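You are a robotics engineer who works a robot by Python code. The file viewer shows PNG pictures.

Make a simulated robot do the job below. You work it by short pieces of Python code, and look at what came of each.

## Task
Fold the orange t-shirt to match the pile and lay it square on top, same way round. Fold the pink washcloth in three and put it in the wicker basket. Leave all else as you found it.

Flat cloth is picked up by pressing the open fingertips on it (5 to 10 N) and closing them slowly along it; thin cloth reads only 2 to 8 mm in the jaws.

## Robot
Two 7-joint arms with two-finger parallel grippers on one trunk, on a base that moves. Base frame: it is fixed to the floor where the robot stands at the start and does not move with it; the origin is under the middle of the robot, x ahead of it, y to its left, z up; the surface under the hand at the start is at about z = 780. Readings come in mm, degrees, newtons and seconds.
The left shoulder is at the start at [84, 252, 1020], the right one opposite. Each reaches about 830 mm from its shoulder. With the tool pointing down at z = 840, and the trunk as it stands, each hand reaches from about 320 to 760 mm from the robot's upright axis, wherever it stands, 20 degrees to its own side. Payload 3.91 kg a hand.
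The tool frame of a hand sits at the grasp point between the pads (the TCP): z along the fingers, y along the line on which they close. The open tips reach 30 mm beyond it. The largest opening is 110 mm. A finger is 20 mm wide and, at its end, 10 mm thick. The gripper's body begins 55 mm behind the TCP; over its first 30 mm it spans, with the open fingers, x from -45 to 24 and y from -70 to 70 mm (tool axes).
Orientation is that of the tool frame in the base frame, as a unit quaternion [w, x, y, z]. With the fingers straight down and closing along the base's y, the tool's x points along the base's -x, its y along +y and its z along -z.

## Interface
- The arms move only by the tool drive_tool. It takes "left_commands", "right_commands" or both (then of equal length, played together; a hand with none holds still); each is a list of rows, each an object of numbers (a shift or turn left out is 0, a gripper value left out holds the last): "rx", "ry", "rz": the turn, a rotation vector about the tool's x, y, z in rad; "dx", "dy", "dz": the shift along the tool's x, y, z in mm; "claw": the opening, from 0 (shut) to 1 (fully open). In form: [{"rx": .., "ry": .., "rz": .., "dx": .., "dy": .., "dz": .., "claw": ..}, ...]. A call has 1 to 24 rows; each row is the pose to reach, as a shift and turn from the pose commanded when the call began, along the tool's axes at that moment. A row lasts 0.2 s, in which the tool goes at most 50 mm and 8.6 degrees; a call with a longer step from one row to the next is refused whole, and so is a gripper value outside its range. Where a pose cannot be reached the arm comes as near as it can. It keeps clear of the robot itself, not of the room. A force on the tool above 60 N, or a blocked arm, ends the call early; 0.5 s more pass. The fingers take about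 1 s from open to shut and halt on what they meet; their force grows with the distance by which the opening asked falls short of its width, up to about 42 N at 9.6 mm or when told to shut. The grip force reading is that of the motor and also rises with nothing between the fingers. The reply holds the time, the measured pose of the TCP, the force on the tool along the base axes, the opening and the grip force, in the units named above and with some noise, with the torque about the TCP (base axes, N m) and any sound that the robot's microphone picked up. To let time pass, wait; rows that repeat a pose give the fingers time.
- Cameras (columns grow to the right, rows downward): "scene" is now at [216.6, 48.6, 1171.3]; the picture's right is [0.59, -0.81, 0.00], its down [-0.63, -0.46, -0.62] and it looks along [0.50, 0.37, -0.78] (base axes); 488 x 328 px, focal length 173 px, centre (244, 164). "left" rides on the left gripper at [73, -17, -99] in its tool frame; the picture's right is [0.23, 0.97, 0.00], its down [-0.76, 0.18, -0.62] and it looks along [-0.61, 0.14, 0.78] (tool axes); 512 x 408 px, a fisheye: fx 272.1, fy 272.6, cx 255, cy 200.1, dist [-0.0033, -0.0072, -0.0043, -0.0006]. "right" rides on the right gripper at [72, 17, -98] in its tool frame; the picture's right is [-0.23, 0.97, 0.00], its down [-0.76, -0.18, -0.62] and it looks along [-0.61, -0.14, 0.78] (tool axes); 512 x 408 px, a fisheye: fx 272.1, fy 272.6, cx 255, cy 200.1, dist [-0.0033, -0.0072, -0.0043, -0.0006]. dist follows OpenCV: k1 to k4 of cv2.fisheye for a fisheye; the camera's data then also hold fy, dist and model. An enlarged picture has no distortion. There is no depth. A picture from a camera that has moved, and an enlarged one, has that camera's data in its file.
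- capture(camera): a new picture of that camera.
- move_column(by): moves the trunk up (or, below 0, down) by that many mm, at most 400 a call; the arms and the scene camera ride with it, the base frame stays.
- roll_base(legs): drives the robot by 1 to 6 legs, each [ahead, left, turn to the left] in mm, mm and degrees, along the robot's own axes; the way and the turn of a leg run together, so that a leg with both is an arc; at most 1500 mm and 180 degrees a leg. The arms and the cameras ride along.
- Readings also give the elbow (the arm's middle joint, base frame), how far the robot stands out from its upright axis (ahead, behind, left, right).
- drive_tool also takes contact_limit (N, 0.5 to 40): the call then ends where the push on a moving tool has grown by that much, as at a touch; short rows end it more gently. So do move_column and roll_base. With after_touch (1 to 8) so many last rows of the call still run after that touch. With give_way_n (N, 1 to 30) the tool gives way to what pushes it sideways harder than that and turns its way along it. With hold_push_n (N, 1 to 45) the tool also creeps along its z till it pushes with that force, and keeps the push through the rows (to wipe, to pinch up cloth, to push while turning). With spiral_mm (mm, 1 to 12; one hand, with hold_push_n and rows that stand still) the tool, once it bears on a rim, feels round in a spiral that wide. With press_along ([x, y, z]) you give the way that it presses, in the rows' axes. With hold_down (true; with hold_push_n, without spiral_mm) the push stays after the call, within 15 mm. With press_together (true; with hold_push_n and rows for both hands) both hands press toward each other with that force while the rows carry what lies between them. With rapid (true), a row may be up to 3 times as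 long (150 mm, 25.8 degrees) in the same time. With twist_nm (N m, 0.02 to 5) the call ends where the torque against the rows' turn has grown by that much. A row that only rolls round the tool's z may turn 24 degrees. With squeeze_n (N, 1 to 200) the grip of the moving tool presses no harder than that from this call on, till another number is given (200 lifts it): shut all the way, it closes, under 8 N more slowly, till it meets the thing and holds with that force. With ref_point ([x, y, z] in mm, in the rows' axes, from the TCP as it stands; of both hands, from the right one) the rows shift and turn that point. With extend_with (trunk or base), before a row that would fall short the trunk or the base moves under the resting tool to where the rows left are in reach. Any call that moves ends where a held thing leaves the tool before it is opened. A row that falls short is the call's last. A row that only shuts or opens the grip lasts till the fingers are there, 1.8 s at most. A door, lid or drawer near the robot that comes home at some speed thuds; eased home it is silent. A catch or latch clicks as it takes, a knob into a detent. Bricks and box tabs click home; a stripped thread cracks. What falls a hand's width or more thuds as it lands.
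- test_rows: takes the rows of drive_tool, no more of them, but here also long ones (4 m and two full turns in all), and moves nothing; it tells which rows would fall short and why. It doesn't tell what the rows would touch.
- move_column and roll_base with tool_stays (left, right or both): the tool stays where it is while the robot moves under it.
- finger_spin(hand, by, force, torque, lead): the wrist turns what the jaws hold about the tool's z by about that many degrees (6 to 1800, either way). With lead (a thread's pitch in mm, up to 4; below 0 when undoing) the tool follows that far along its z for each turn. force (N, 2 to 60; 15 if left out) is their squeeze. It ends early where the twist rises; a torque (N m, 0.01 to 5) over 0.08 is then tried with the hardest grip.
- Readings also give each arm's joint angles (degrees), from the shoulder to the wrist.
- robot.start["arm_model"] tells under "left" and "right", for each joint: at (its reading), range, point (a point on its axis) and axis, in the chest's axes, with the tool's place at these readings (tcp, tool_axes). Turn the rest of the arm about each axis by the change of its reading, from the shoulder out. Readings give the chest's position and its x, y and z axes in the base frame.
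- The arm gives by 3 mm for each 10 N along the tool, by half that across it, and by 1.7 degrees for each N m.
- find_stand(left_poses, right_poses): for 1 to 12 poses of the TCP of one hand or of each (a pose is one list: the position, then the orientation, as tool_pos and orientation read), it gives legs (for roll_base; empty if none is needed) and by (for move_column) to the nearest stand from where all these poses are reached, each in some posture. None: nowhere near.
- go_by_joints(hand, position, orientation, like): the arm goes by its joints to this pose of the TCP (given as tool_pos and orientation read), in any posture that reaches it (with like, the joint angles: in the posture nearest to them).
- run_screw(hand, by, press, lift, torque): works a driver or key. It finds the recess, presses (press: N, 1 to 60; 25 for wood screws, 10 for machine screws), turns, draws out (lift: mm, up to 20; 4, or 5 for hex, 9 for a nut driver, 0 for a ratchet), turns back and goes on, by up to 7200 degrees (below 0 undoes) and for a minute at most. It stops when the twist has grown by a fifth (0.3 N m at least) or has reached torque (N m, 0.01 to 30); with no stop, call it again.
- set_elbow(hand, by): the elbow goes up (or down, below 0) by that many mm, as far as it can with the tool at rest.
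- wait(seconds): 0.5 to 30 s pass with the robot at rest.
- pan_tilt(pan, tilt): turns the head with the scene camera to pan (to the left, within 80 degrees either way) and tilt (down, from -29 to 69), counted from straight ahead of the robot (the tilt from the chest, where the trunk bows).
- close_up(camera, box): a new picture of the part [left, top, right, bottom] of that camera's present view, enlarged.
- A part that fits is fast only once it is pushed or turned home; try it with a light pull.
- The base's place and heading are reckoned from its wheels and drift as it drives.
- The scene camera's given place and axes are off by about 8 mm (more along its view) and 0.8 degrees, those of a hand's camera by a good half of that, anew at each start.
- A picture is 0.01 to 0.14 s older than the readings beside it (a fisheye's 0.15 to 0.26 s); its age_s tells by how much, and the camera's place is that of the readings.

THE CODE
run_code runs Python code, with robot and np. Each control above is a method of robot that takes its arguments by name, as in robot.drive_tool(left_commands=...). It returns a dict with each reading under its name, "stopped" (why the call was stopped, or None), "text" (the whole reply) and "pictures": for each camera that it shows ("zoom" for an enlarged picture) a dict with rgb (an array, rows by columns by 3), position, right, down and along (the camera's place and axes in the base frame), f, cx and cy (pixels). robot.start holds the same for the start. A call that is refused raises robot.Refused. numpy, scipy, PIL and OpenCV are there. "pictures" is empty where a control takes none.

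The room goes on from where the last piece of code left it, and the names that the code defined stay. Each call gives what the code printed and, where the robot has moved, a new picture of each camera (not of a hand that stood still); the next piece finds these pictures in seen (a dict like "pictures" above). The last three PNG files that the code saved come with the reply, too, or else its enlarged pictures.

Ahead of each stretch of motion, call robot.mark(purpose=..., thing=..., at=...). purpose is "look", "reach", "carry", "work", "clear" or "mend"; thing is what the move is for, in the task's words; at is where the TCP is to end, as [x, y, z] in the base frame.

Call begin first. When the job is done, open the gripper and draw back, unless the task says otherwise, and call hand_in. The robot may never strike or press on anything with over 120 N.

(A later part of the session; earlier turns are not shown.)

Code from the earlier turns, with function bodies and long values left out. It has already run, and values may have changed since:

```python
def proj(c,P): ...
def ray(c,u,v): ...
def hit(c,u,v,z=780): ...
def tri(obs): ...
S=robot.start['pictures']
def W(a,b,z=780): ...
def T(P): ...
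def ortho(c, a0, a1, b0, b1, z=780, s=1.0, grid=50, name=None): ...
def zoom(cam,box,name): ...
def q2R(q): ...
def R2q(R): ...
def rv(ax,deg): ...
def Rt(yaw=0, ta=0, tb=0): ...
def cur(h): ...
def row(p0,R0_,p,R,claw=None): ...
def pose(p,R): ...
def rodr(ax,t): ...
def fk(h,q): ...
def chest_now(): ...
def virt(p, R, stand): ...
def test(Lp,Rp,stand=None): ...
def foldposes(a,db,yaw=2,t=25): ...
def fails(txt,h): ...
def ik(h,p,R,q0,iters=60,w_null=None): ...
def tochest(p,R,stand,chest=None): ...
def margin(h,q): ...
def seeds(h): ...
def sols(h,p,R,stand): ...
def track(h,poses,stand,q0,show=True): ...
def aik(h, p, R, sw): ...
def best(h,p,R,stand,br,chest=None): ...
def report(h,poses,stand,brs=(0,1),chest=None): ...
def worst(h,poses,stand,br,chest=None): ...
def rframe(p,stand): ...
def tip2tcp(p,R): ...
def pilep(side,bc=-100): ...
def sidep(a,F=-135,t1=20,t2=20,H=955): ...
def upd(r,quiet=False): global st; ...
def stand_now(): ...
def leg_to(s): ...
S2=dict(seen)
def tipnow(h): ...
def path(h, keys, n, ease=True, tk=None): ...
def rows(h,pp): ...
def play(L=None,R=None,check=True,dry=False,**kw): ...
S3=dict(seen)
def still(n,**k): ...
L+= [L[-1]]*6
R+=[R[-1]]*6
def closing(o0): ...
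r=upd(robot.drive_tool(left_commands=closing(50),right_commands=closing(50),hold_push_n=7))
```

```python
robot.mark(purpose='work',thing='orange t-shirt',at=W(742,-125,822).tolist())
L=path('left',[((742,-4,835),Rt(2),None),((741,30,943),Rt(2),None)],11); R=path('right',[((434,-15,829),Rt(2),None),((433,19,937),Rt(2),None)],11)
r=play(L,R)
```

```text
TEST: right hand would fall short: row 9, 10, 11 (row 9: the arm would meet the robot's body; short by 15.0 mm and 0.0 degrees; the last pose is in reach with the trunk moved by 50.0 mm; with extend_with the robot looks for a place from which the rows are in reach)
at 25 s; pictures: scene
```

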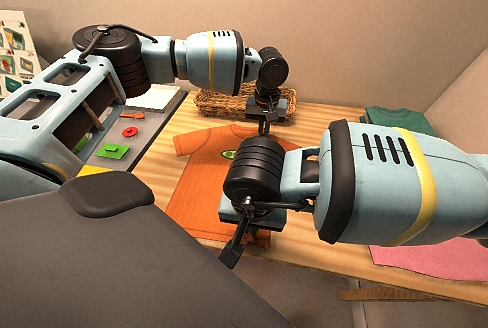

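```python
L=path('left',[((742,-4,835),Rt(2,0,2),None),((741,25,943),Rt(2,0,12),None)],11); R=path('right',[((434,-15,829),Rt(2,0,2),None),((433,14,937),Rt(2,0,12),None)],11)
r=play(L,R)
```

```text
TEST: right hand would fall short: row 10, 11 (row 10: the arm would meet the robot's body; short by 12.0 mm and 1.0 degrees; the last pose is in reach with the trunk moved by -50.0 mm; with extend_with the robot looks for a place from which the rows are in reach)
at 25 s; pictures: scene
```

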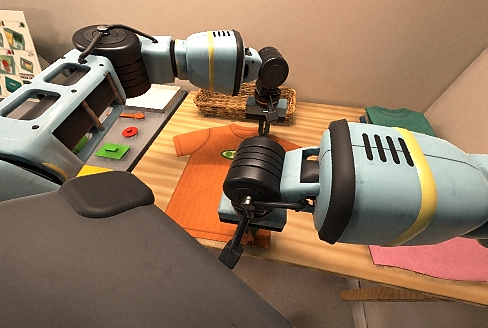

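```python
for b,da,ta,tb in [(0,0,0,0),(0,0,0,10),(0,5,-5,8),(10,5,-6,8),(-10,4,0,0),(-10,4,-3,8),(20,6,-8,8)]:
    L=path('left',[((742,-8,835),Rt(2,0,1),None),((741+da,b,943),Rt(2,0,tb),None)],11); R=path('right',[((434,-19,829),Rt(2,0,1),None),((433+da,b-11,937),Rt(2,ta,tb),None)],11)
    print(b,da,ta,tb,robot.test_rows(left_commands=rows('left',L),right_commands=rows('right',R))['text'][:150])
```

```text
0 0 0 0 right hand would fall short: row 10, 11 (row 10: the arm would meet the robot's body; short by 12.0 mm and 0.0 degrees; the last pose is in reach with
0 0 0 10 every row is in reach
0 5 -5 8 every row is in reach
10 5 -6 8 every row is in reach
-10 4 0 0 right hand would fall short: row 10 (row 10: the arm would meet the robot's body; short by 3.0 mm and 0.0 degrees; another posture of the arm reaches 
-10 4 -3 8 every row is in reach
20 6 -8 8 every row is in reach
at 25 s; pictures: scene
```

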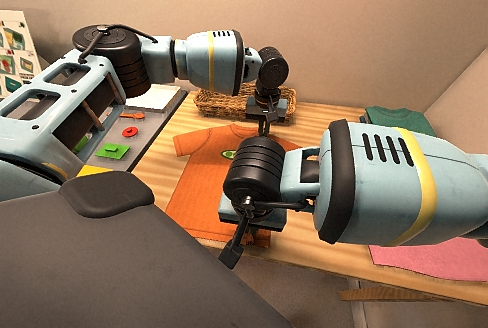

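```python
b,da,ta,tb=10,3,-6,10
L=path('left',[((742,-8,835),Rt(2,0,1),None),((741+da,b,943),Rt(2,0,tb),None)],11); R=path('right',[((434,-19,829),Rt(2,0,1),None),((433+da,b-11,937),Rt(2,ta,tb),None)],11)
r=play(L,R)
```

```text
stopped: None | t 27.4
left tip [745.7   9.7 939.8] F [-0.4, -0.5, -0.4] open 4.8 grip 5.1 q [146.0, 32.0, -102.0, 74.0, 103.0, -104.0, 66.0] elb [ 592.  236. 1121.]
right tip [436.5  -0.8 933.9] F [0.7, 0.6, -0.4] open 4.5 grip 11.8 q [139.0, -4.0, -80.0, 98.0, -67.0, 88.0, -103.0] elb [ 374. -331. 1107.]
at 27 s; pictures: scene, right, left
```

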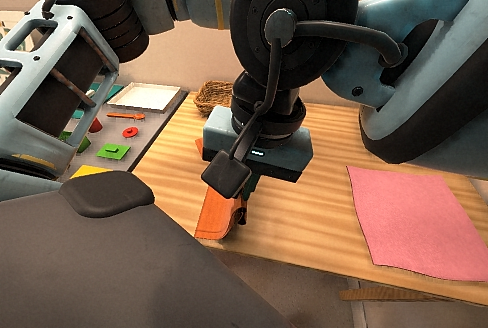

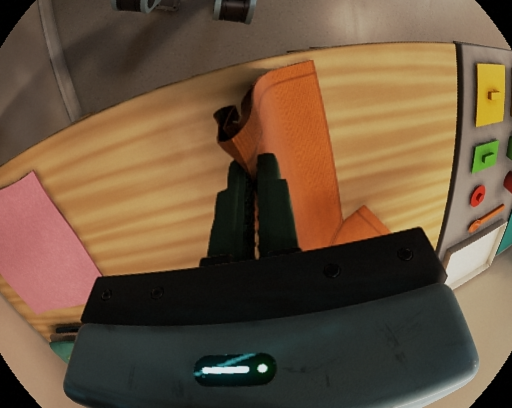

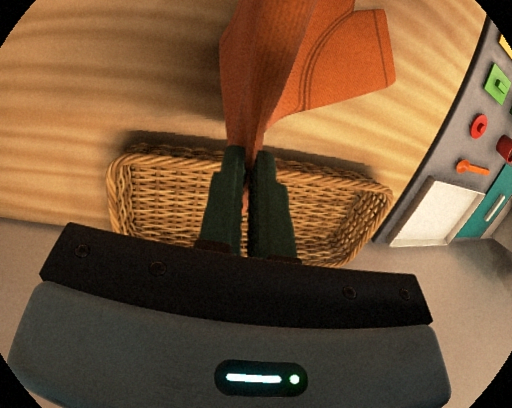

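```python
S4=dict(seen)
z=zoom('left',[170,0,330,160],'a.png')
z=zoom('right',[180,40,340,200],'b.png')
for uv in [(233,20),(135,10)]: print(T(hit(S4['right'],*uv,z=60)).round(), rframe(hit(S4['right'],*uv,z=60),stand_now()).round())
```

```text
[267.  86.  60.] [132. 131.  60.]
[ 123. -240.   60.] [ 137. -225.   60.]
at 28 s; pictures: a.png, b.png
```

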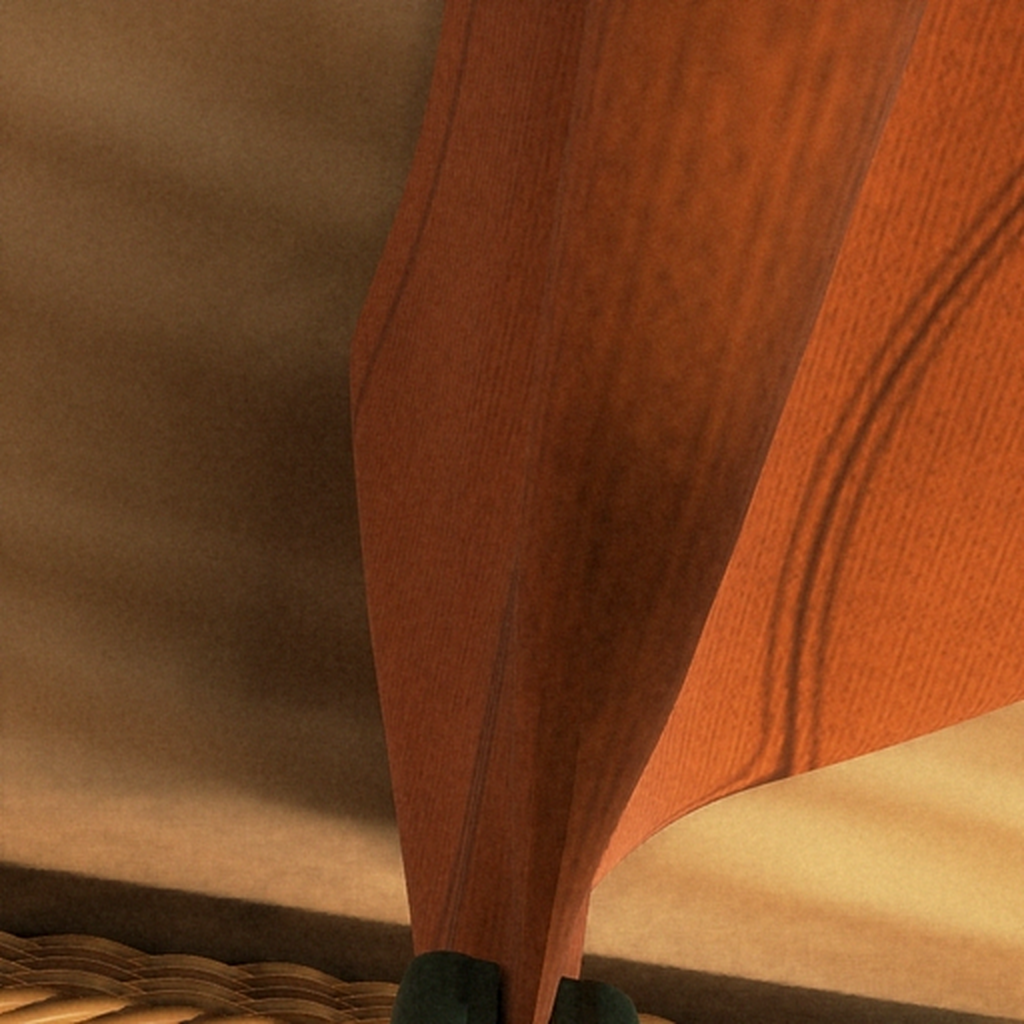

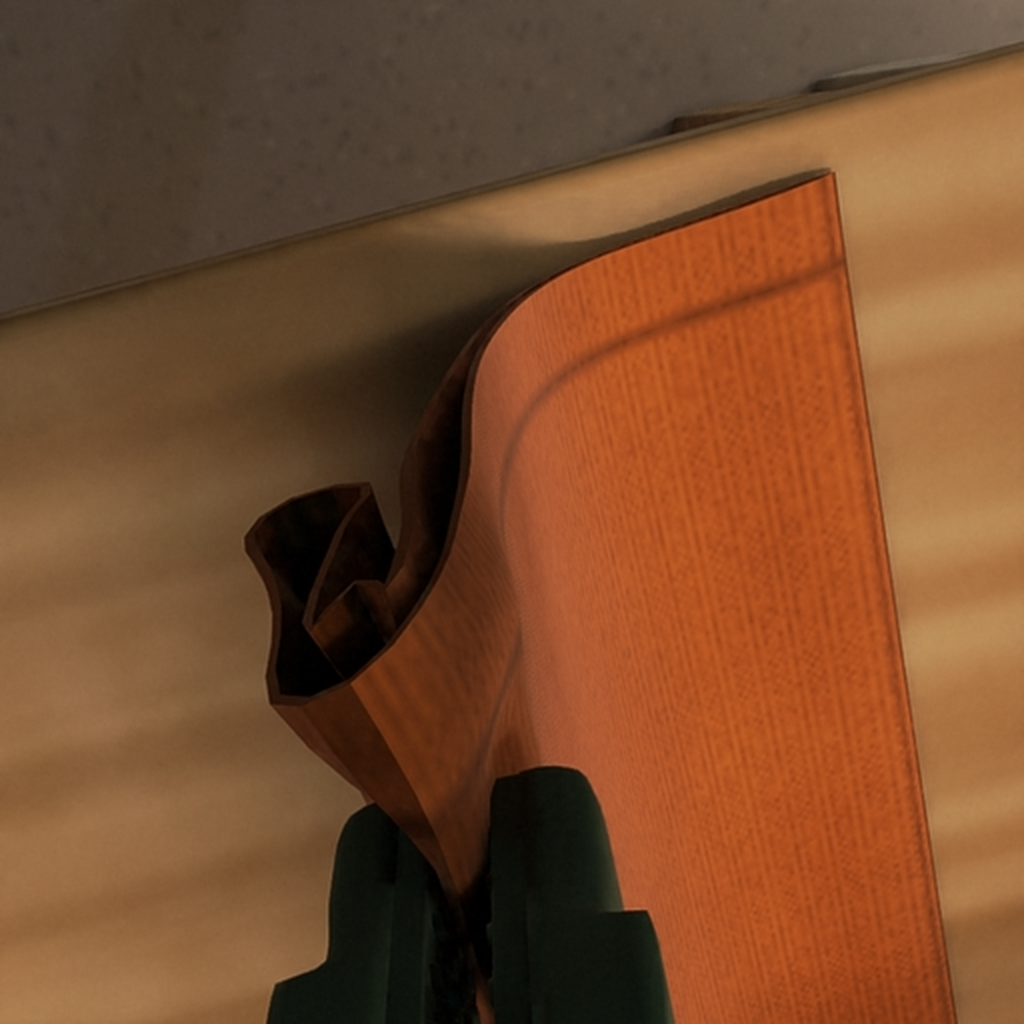

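```python
print(T(S4['left']['position']).round())
for z in (788,800,815,830): print(z,T(hit(S4['left'],219.5,55,z)).round())
z=zoom('scene',[175,130,295,250],'a.png')
```

```text
[ 674.  -33. 1064.]
788 [717.  -9. 788.]
800 [715. -10. 800.]
815 [713. -11. 815.]
830 [710. -12. 830.]
at 28 s; pictures: a.png
```

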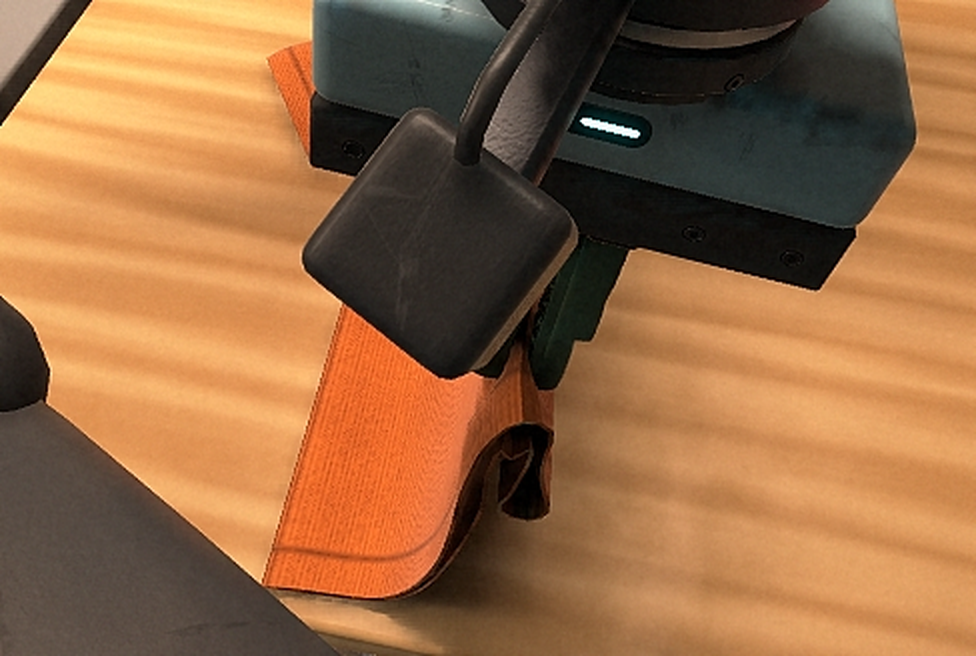

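```python
def lay(a0,b0,z0,a1,ta0):
    ks=[]
    for f,(db,dz,tb) in enumerate([(-40,-9,12),(-90,-46,16),(-135,-97,20),(-165,-140,22)]):
        w=(f+1)/4
        ks.append(((a0+(a1-a0)*w,b0+db,z0+dz),Rt(2,ta0*(1-w),tb),None))
    return ks
L=path('left',lay(745.5,10,940,746,0),16); R=path('right',lay(436.5,-1,934,437,-6),16)
r=play(L,R)
```

```text
TEST: left hand would fall short: row 15, 16 (row 15: the arm is stretched; short by 9.0 mm and 0.0 degrees; the last pose is in reach with the trunk moved by -150.0 mm; with extend_with the robot looks for a place from which the rows are in reach)
at 28 s; pictures: scene
```

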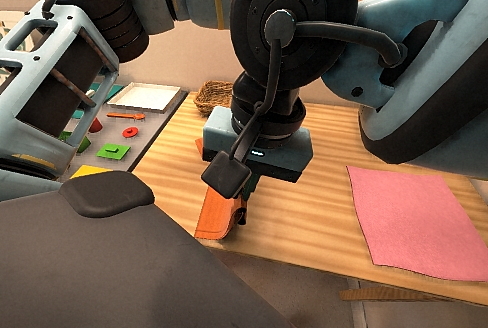

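```python
def lay(a0,b0,z0,a1,ta0,ta1):
    ks=[]
    for f,(db,dz,tb) in enumerate([(-40,-9,12),(-88,-46,15),(-132,-97,18),(-160,-140,20)]):
        w=(f+1)/4
        ks.append(((a0+(a1-a0)*w,b0+db,z0+dz),Rt(2,ta0*(1-w)+ta1*w,tb),None))
    return ks
L=path('left',lay(745.5,10,940,745,0,6),16); R=path('right',lay(436.5,-1,934,436,-6,0),16)
r=play(L,R)
```

```text
stopped: None | t 31.8
left tip [ 745.6 -149.3  799.9] F [-0.3, -0.2, -0.2] open 4.8 grip 5.2 q [129.0, -3.0, -108.0, 37.0, 92.0, -98.0, 64.0] elb [ 555.   33. 1035.]
right tip [ 436.3 -160.9  794. ] F [0.5, 0.6, -0.3] open 4.5 grip 11.8 q [119.0, 30.0, -88.0, 120.0, -86.0, 74.0, -118.0] elb [ 277. -500.  992.]
at 32 s; pictures: scene, right, left
```

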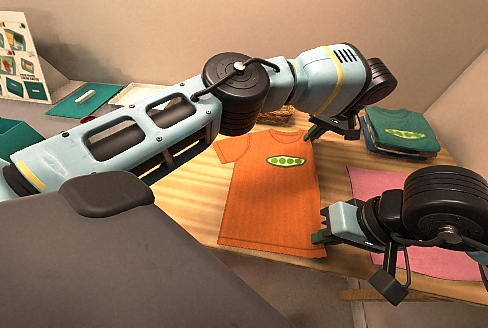

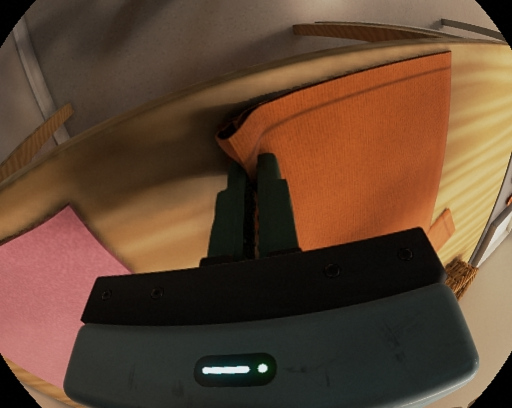

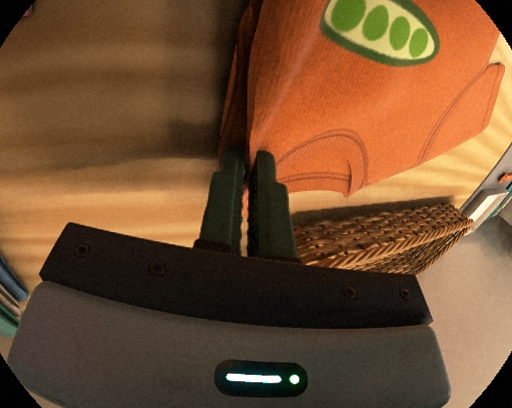

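```python
z=zoom('left',[170,0,350,180],'a.png')
z=zoom('right',[190,60,330,200],'b.png')
z=zoom('scene',[190,110,370,270],'c.png')
```

```text
at 32 s; pictures: a.png, b.png, c.png
```

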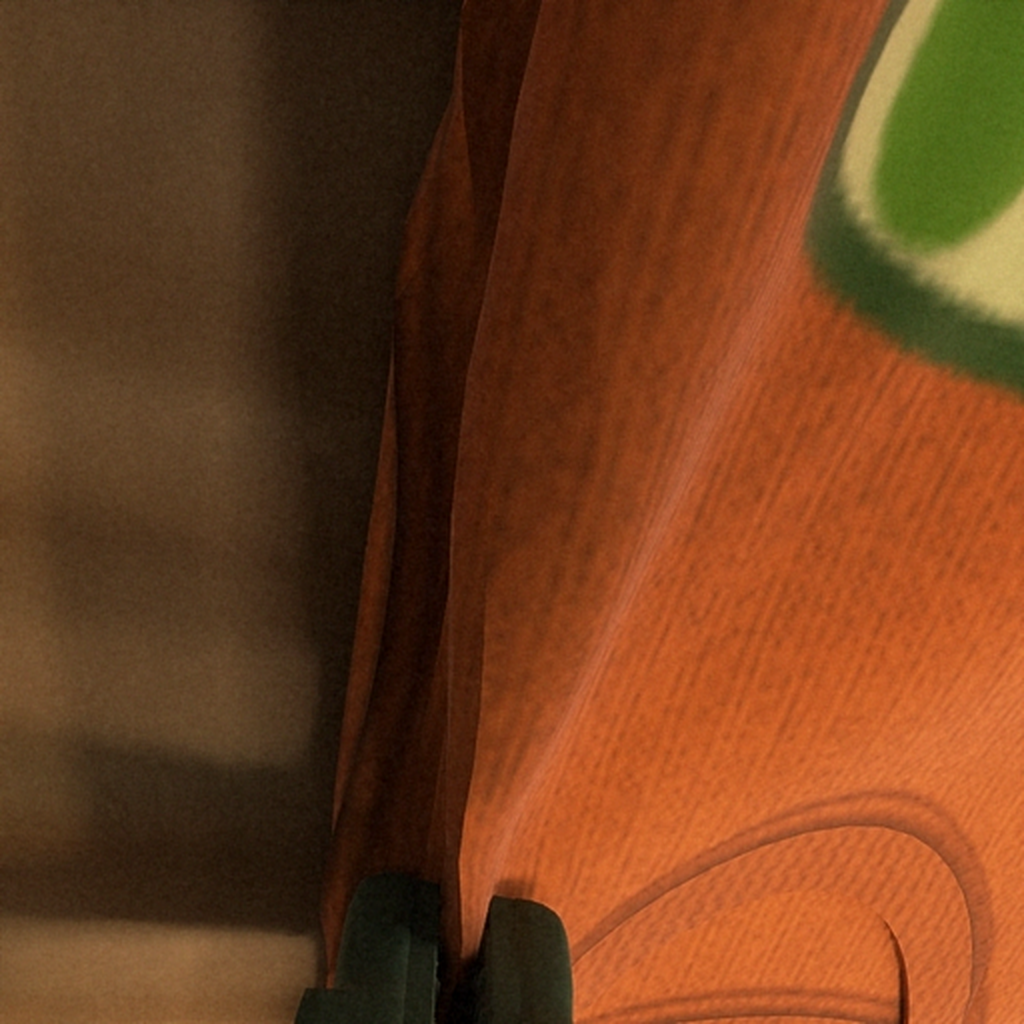

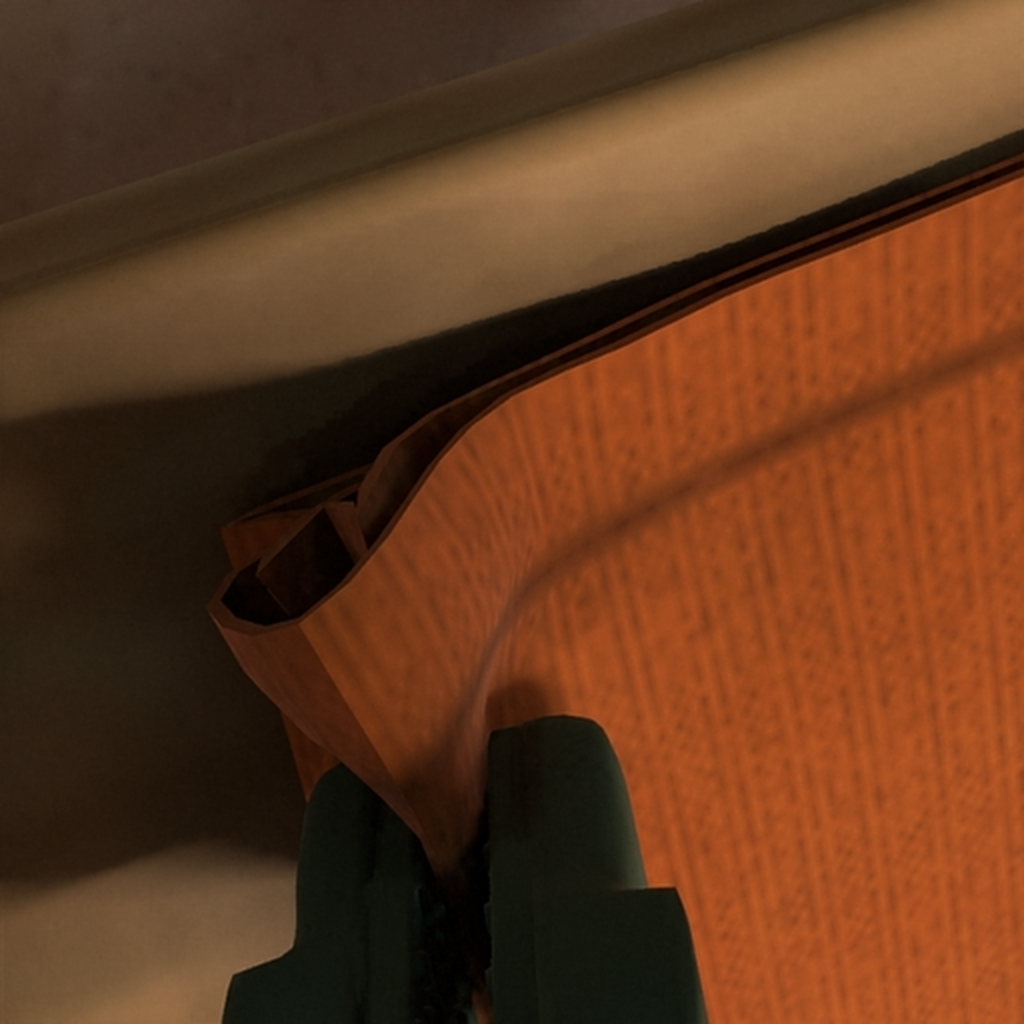

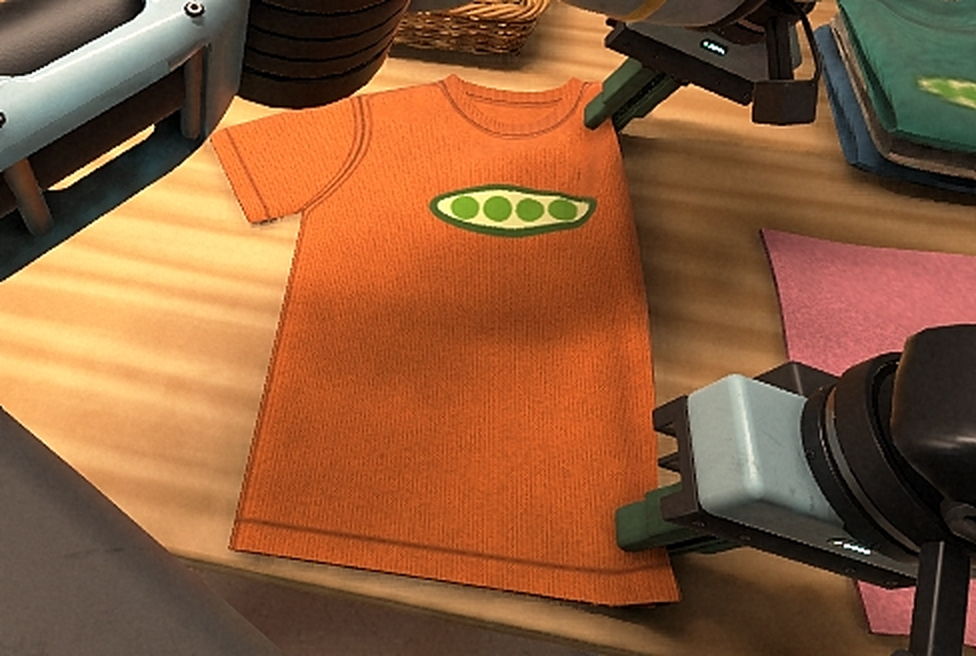

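```python
robot.mark(purpose='clear',thing='orange t-shirt',at=W(745,-160,870).tolist())
r=upd(robot.drive_tool(left_commands=still(1,claw=32/110),right_commands=still(1,claw=32/110)),True)
robot.mark(purpose='reach',thing='orange t-shirt',at=W(744,-13,820).tolist())
L=path('left',[((741,-162,835),Rt(2,6,18),34),((738,-130,868),Rt(2,4,12),44),((743,-50,862),Rt(2,0,3),50),((744,-13,832),Rt(2),50)],15)
R=path('right',[((436,-174,829),Rt(2,0,18),34),((436,-142,862),Rt(2,0,12),44),((436,-62,856),Rt(2,0,3),50),((436,-25,826),Rt(2),50)],15)
r=play(L,R)
S5=r['pictures']
```

```text
stopped: None | t 36.0
left tip [744.4 -12.8 832.3] F [0.0, -0.3, 0.0] open 49.8 grip 0.0 q [136.0, 38.0, -102.0, 82.0, 99.0, -86.0, 70.0] elb [ 602.  260. 1067.]
right tip [436.3 -24.8 826.1] F [0.0, 0.1, 0.0] open 50.5 grip 0.1 q [133.0, -5.0, -92.0, 106.0, -83.0, 85.0, -96.0] elb [ 383. -329. 1068.]
at 36 s; pictures: scene, right, left
```

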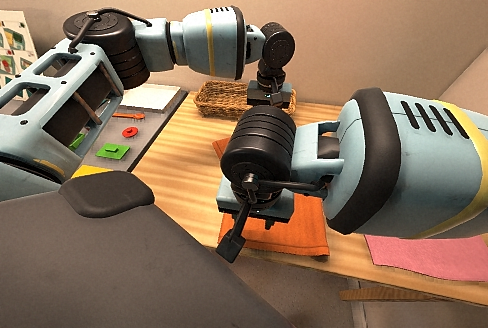

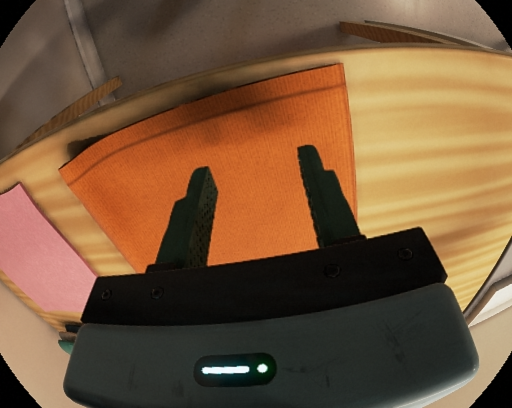

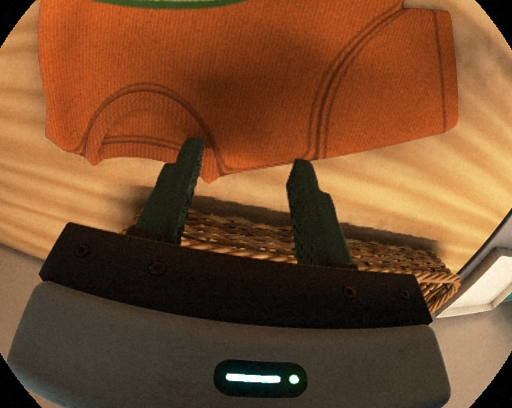

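```python
S5=dict(seen)
ortho(S5['left'],600,840,-220,180,z=789,s=2.4,grid=20,name='a.png')
ortho(S5['right'],360,600,-220,180,z=782,s=2.4,grid=20,name='b.png')
z=zoom('right',[40,100,180,240],'c.png')
```

```text
at 36 s; pictures: a.png, b.png, c.png
```

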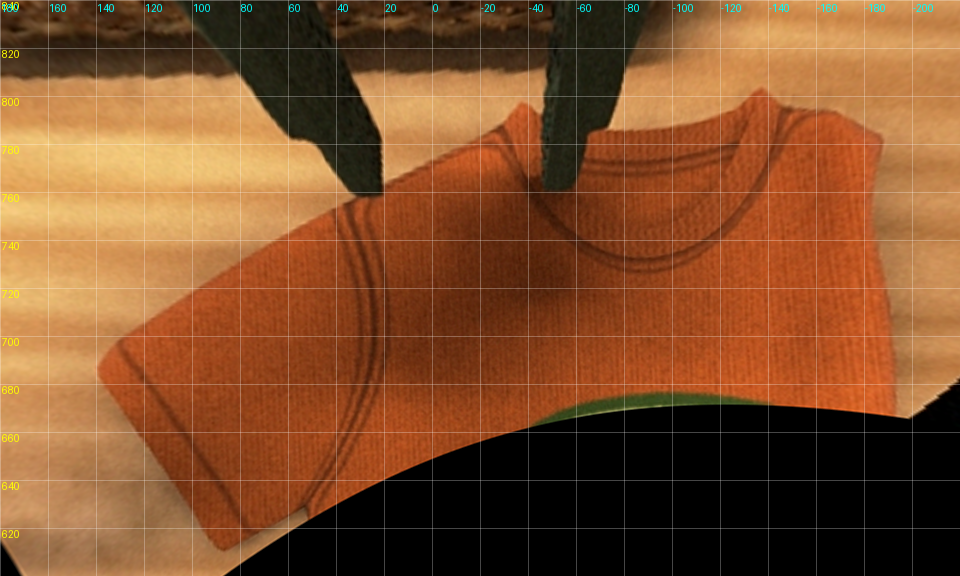

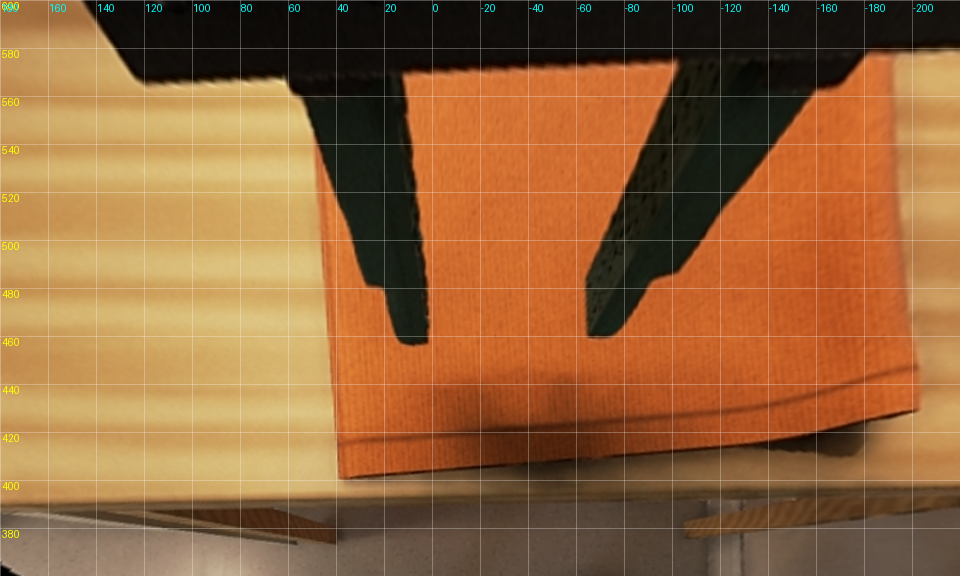

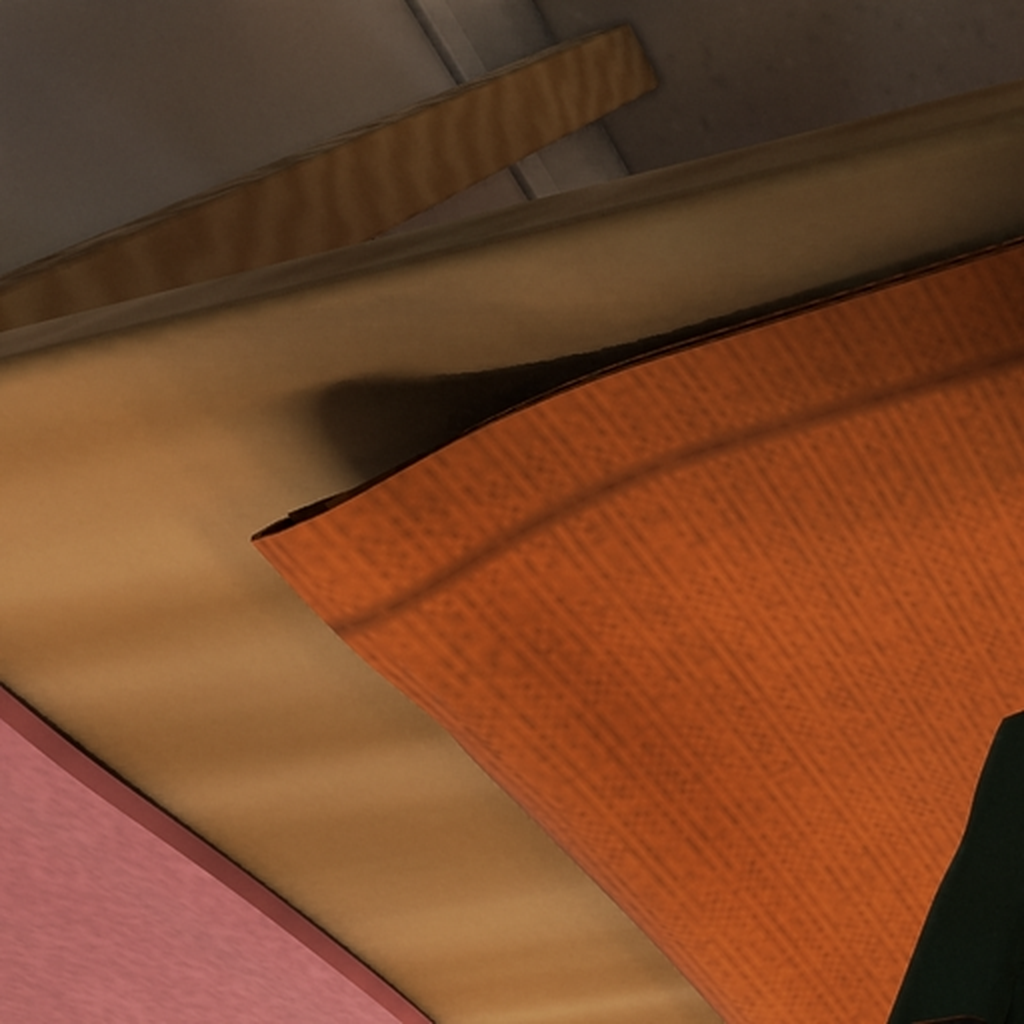

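```python
L=path('left',[((741,-7,792),Rt(3),None)],4); R=path('right',[((434,-24,786),Rt(3),None)],4)
r=play(L,R)
r=upd(robot.drive_tool(left_commands=still(5),right_commands=still(5),hold_push_n=7))
def closing(o0):
    os_=list(np.arange(o0-9,13,-9.))+[0]
    return [dict(dx=0.,dy=0.,dz=0.,claw=float(o/110)) for o in os_]
robot.mark(purpose='work',thing='orange t-shirt',at=W(742,-40,830).tolist())
r=upd(robot.drive_tool(left_commands=closing(50),right_commands=closing(50),hold_push_n=7))
```

```text
stopped: None | t 37.2
left tip [741.2  -7.5 791.5] F [0.6, 0.1, 0.0] open 49.8 grip 0.1 q [132.0, 39.0, -103.0, 84.0, 96.0, -83.0, 72.0] elb [ 603.  267. 1048.]
right tip [434.3 -24.5 785.1] F [-0.1, 0.2, -0.1] open 50.5 grip 0.0 q [130.0, -5.0, -96.0, 106.0, -87.0, 82.0, -96.0] elb [ 387. -327. 1044.]
stopped: None | t 38.7
left tip [741.   -7.6 788.3] F [-0.6, 0.6, 7.4] open 49.8 grip 0.0 q [132.0, 39.0, -102.0, 84.0, 96.0, -82.0, 72.0] elb [ 604.  266. 1045.]
right tip [433.6 -23.8 782.7] F [0.3, 0.2, 7.4] open 49.5 grip 0.0 q [129.0, -6.0, -96.0, 106.0, -87.0, 82.0, -96.0] elb [ 387. -326. 1043.]
stopped: None | t 45.7
left tip [740.4  -7.6 788.4] F [0.1, 0.6, 5.9] open 4.8 grip 41.6 q [131.0, 39.0, -102.0, 84.0, 96.0, -83.0, 72.0] elb [ 604.  266. 1044.]
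right tip [433.4 -23.9 782.8] F [-0.3, 0.8, 7.4] open 6.2 grip 15.5 q [129.0, -6.0, -96.0, 106.0, -87.0, 82.0, -96.0] elb [ 387. -327. 1042.]
at 46 s; pictures: scene, right, left
```

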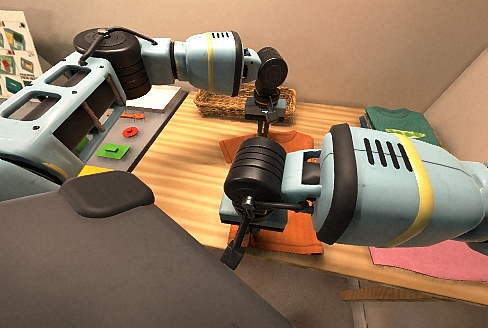

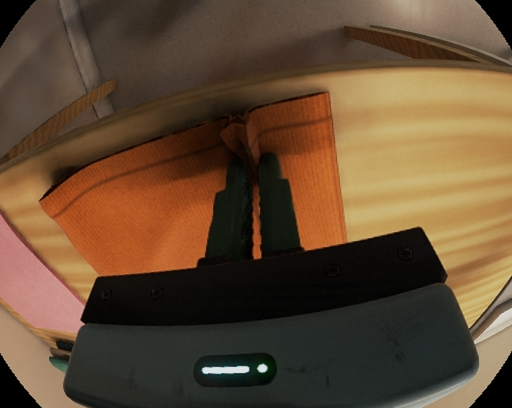

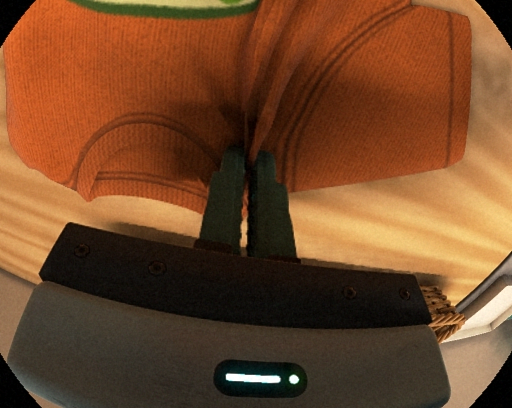

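```python
S6=dict(seen)
ortho(S6['left'],600,840,-220,180,z=789,s=2.4,grid=20,name='a.png')
ortho(S6['right'],360,600,-220,180,z=782,s=2.4,grid=20,name='b.png')
z=zoom('right',[180,70,320,210],'c.png')
```

```text
at 46 s; pictures: a.png, b.png, c.png
```

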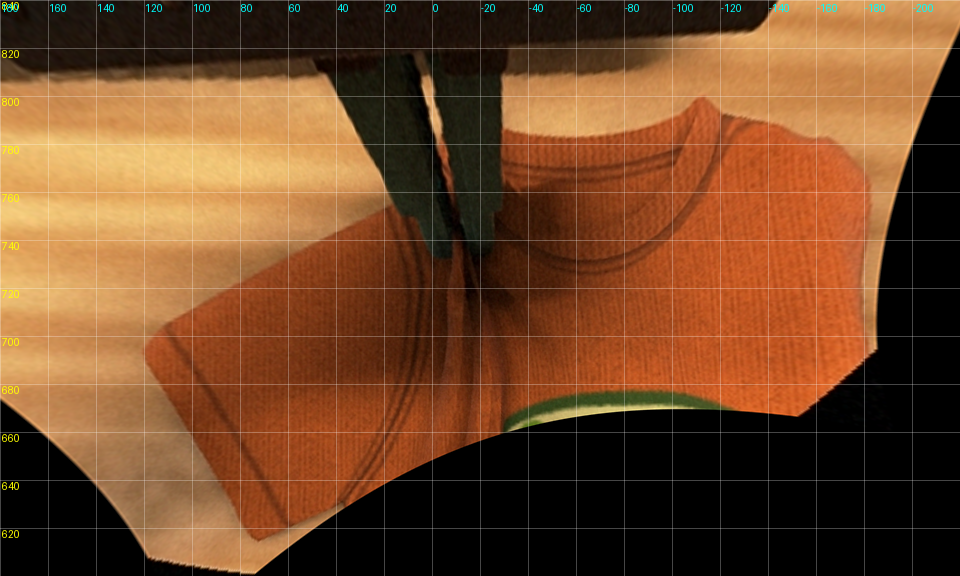

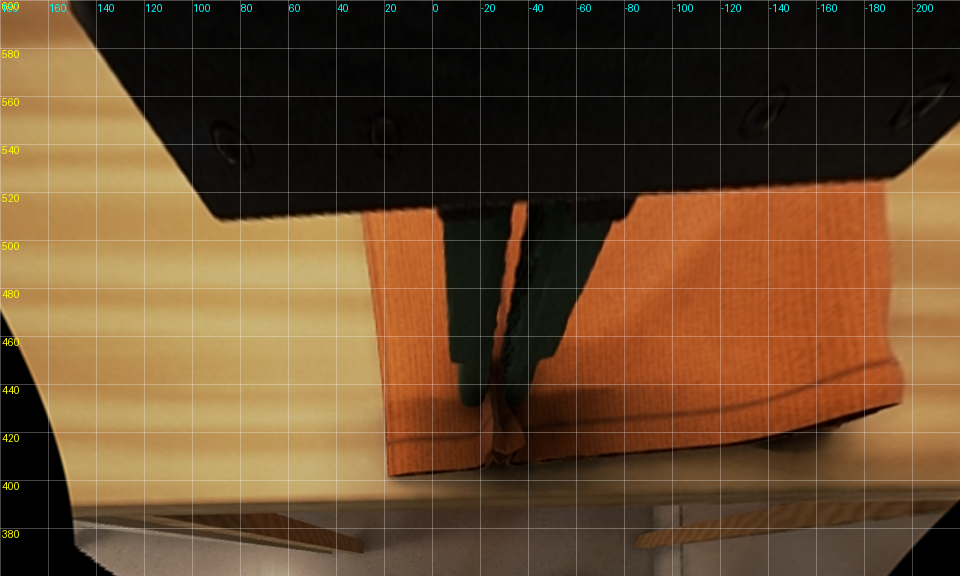

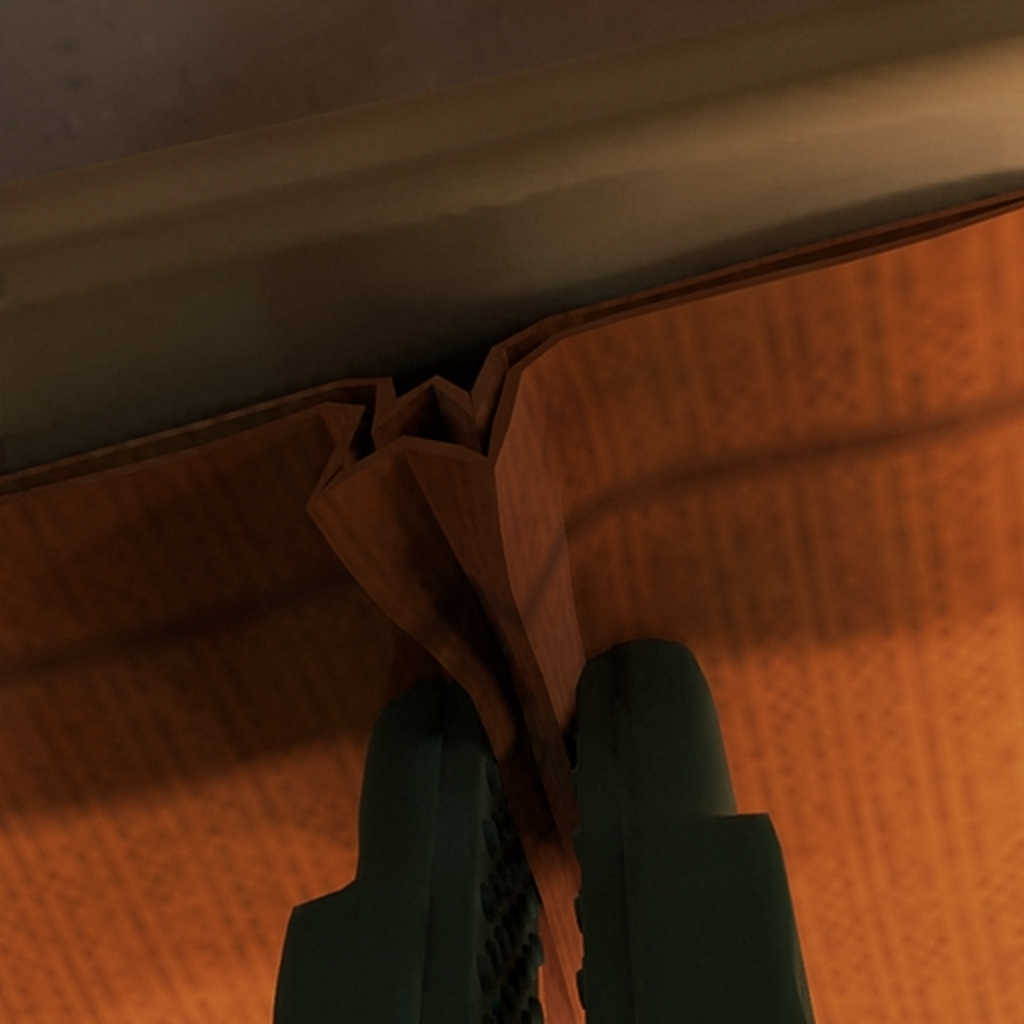

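```python
def ks(a,z0,bs,hs,tbs,yaw=3,ta=0): return [((a,b,z0+h),Rt(yaw,ta,tb),None) for b,h,tb in zip(bs,hs,tbs)]
L=path('left',ks(741,788.5,[-30,-85,-140,-176],[40,102,142,152],[0,0,-2,-4],2),15)
R=path('right',ks(434,782.7,[-45,-98,-151,-185],[40,102,142,152],[0,0,-2,-4],2),15)
r=play(L,R)
z=zoom('scene',[190,110,370,270],'c.png')
```

```text
stopped: None | t 49.2
left tip [ 741.2 -175.9  936.5] F [0.0, -0.3, 0.0] open 4.8 grip 42.6 q [139.0, 8.0, -93.0, 45.0, 103.0, -96.0, 65.0] elb [ 575.   93. 1101.]
right tip [ 435.2 -184.7  931.8] F [0.6, 0.5, -0.3] open 6.2 grip 15.0 q [141.0, 19.0, -83.0, 114.0, -72.0, 99.0, -111.0] elb [ 311. -449. 1116.]
at 50 s; pictures: scene, right, left, c.png
```

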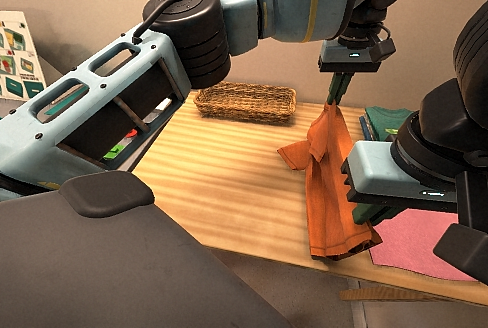

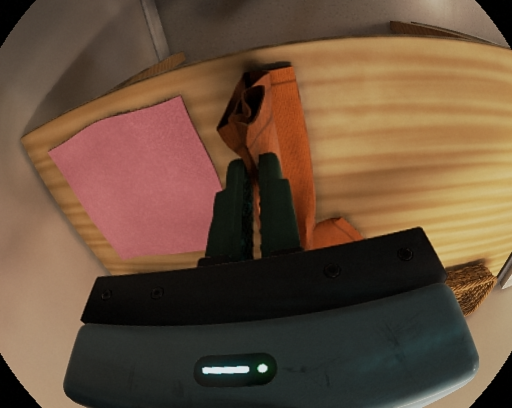

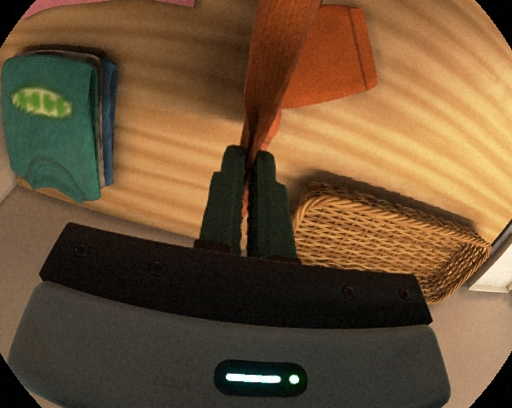

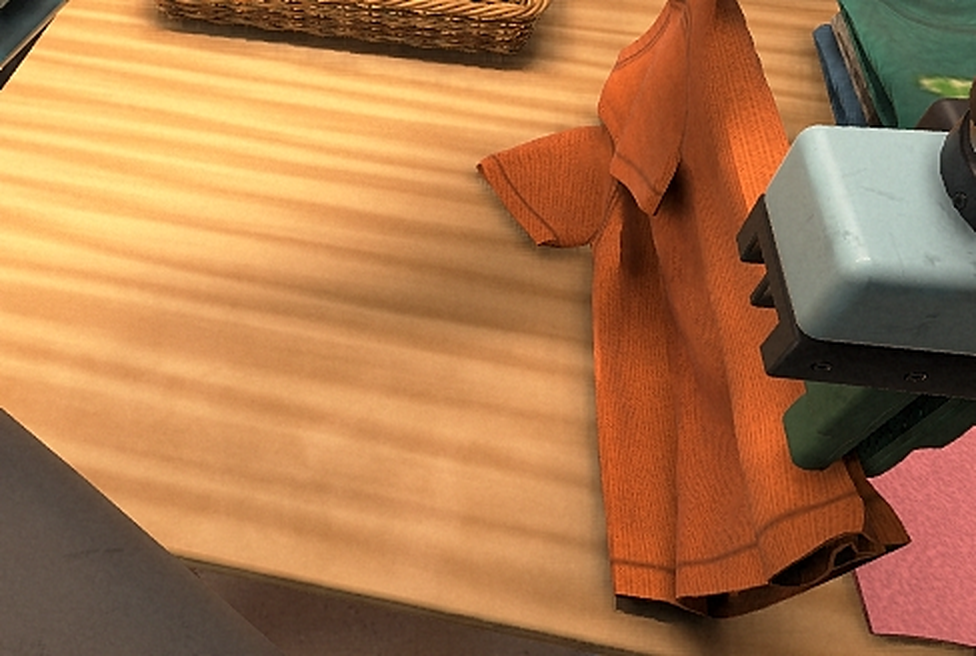

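```python
S7=dict(seen); zp=zoom('left',[0,40,160,210],'a.png')
L=path('left',ks(742,788.5,[-138,-100,-66,-38],[142,98,50,12],[-8,-14,-19,-22],2),16)
R=path('right',ks(434,782.7,[-146,-107,-73,-45],[142,98,50,12],[-8,-14,-18,-20],2),16)
r=play(L,R)
```

```text
stopped: None | t 54.5
left tip [742.5 -37.9 801.1] F [-0.2, -0.7, 0.4] open 4.5 grip 41.9 q [125.0, 48.0, -93.0, 89.0, 99.0, -68.0, 66.0] elb [ 592.  314. 1019.]
right tip [433.2 -45.  795. ] F [0.8, 0.1, 0.2] open 5.0 grip 41.8 q [124.0, -14.0, -92.0, 99.0, -92.0, 108.0, -93.0] elb [ 396. -277. 1014.]
at 55 s; pictures: scene, right, left, a.png
```

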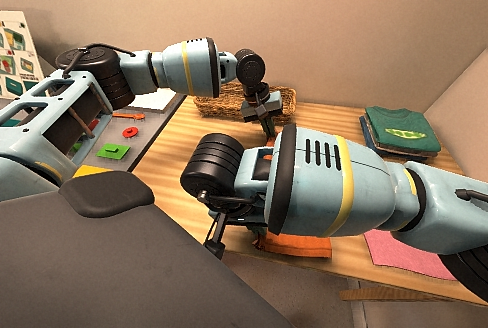

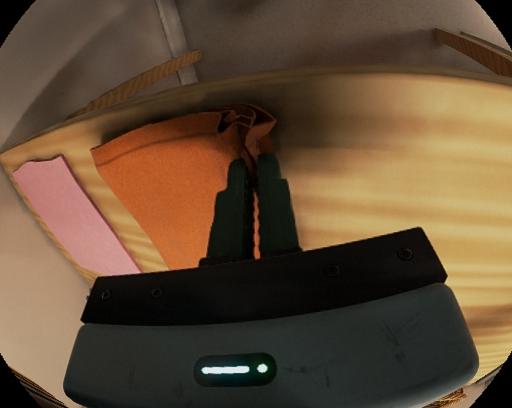

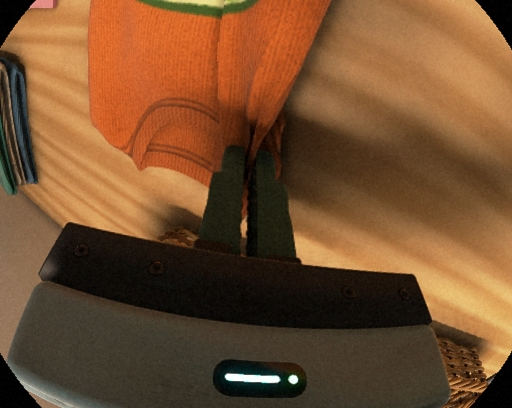

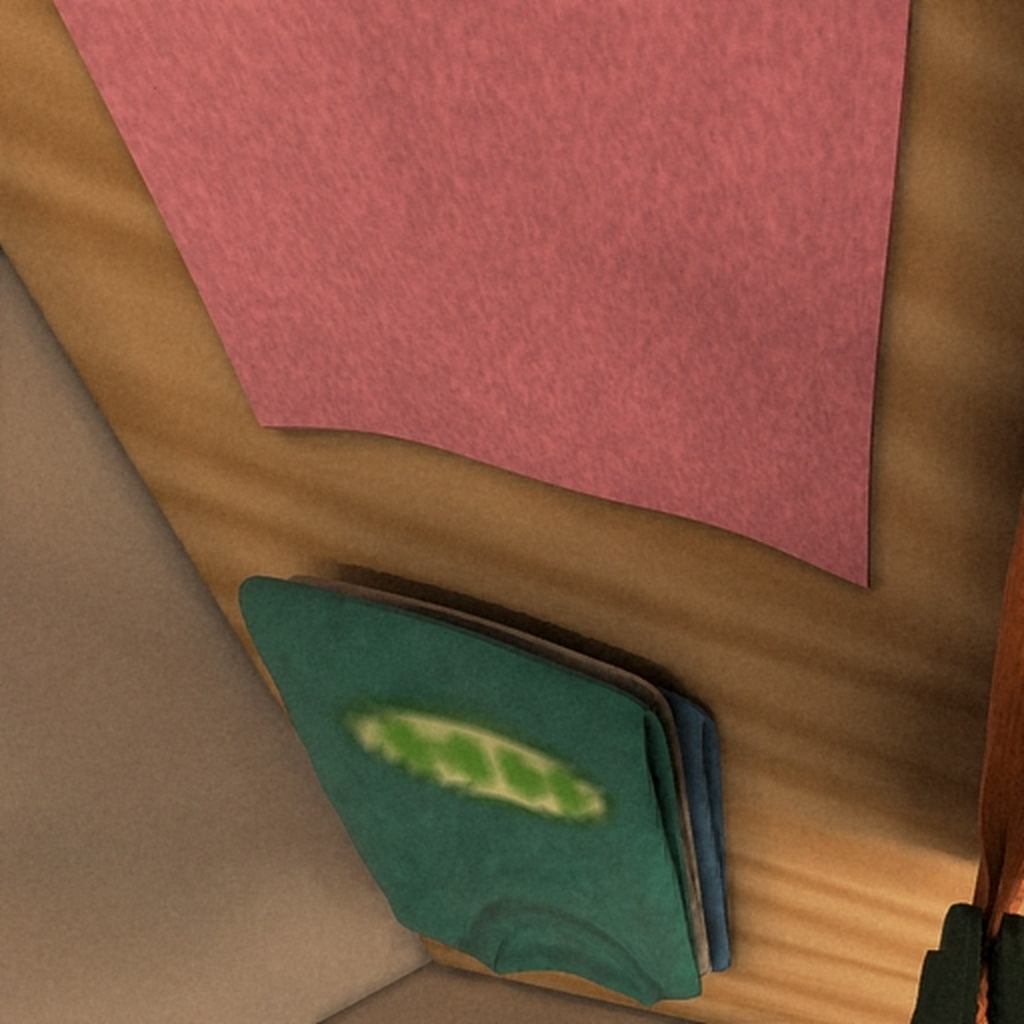

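```python
z=zoom('right',[170,70,310,210],'a.png')
z=zoom('left',[180,40,340,200],'b.png')
z=zoom('scene',[230,200,350,280],'c.png')
```

```text
at 60 s; pictures: a.png, b.png, c.png
```

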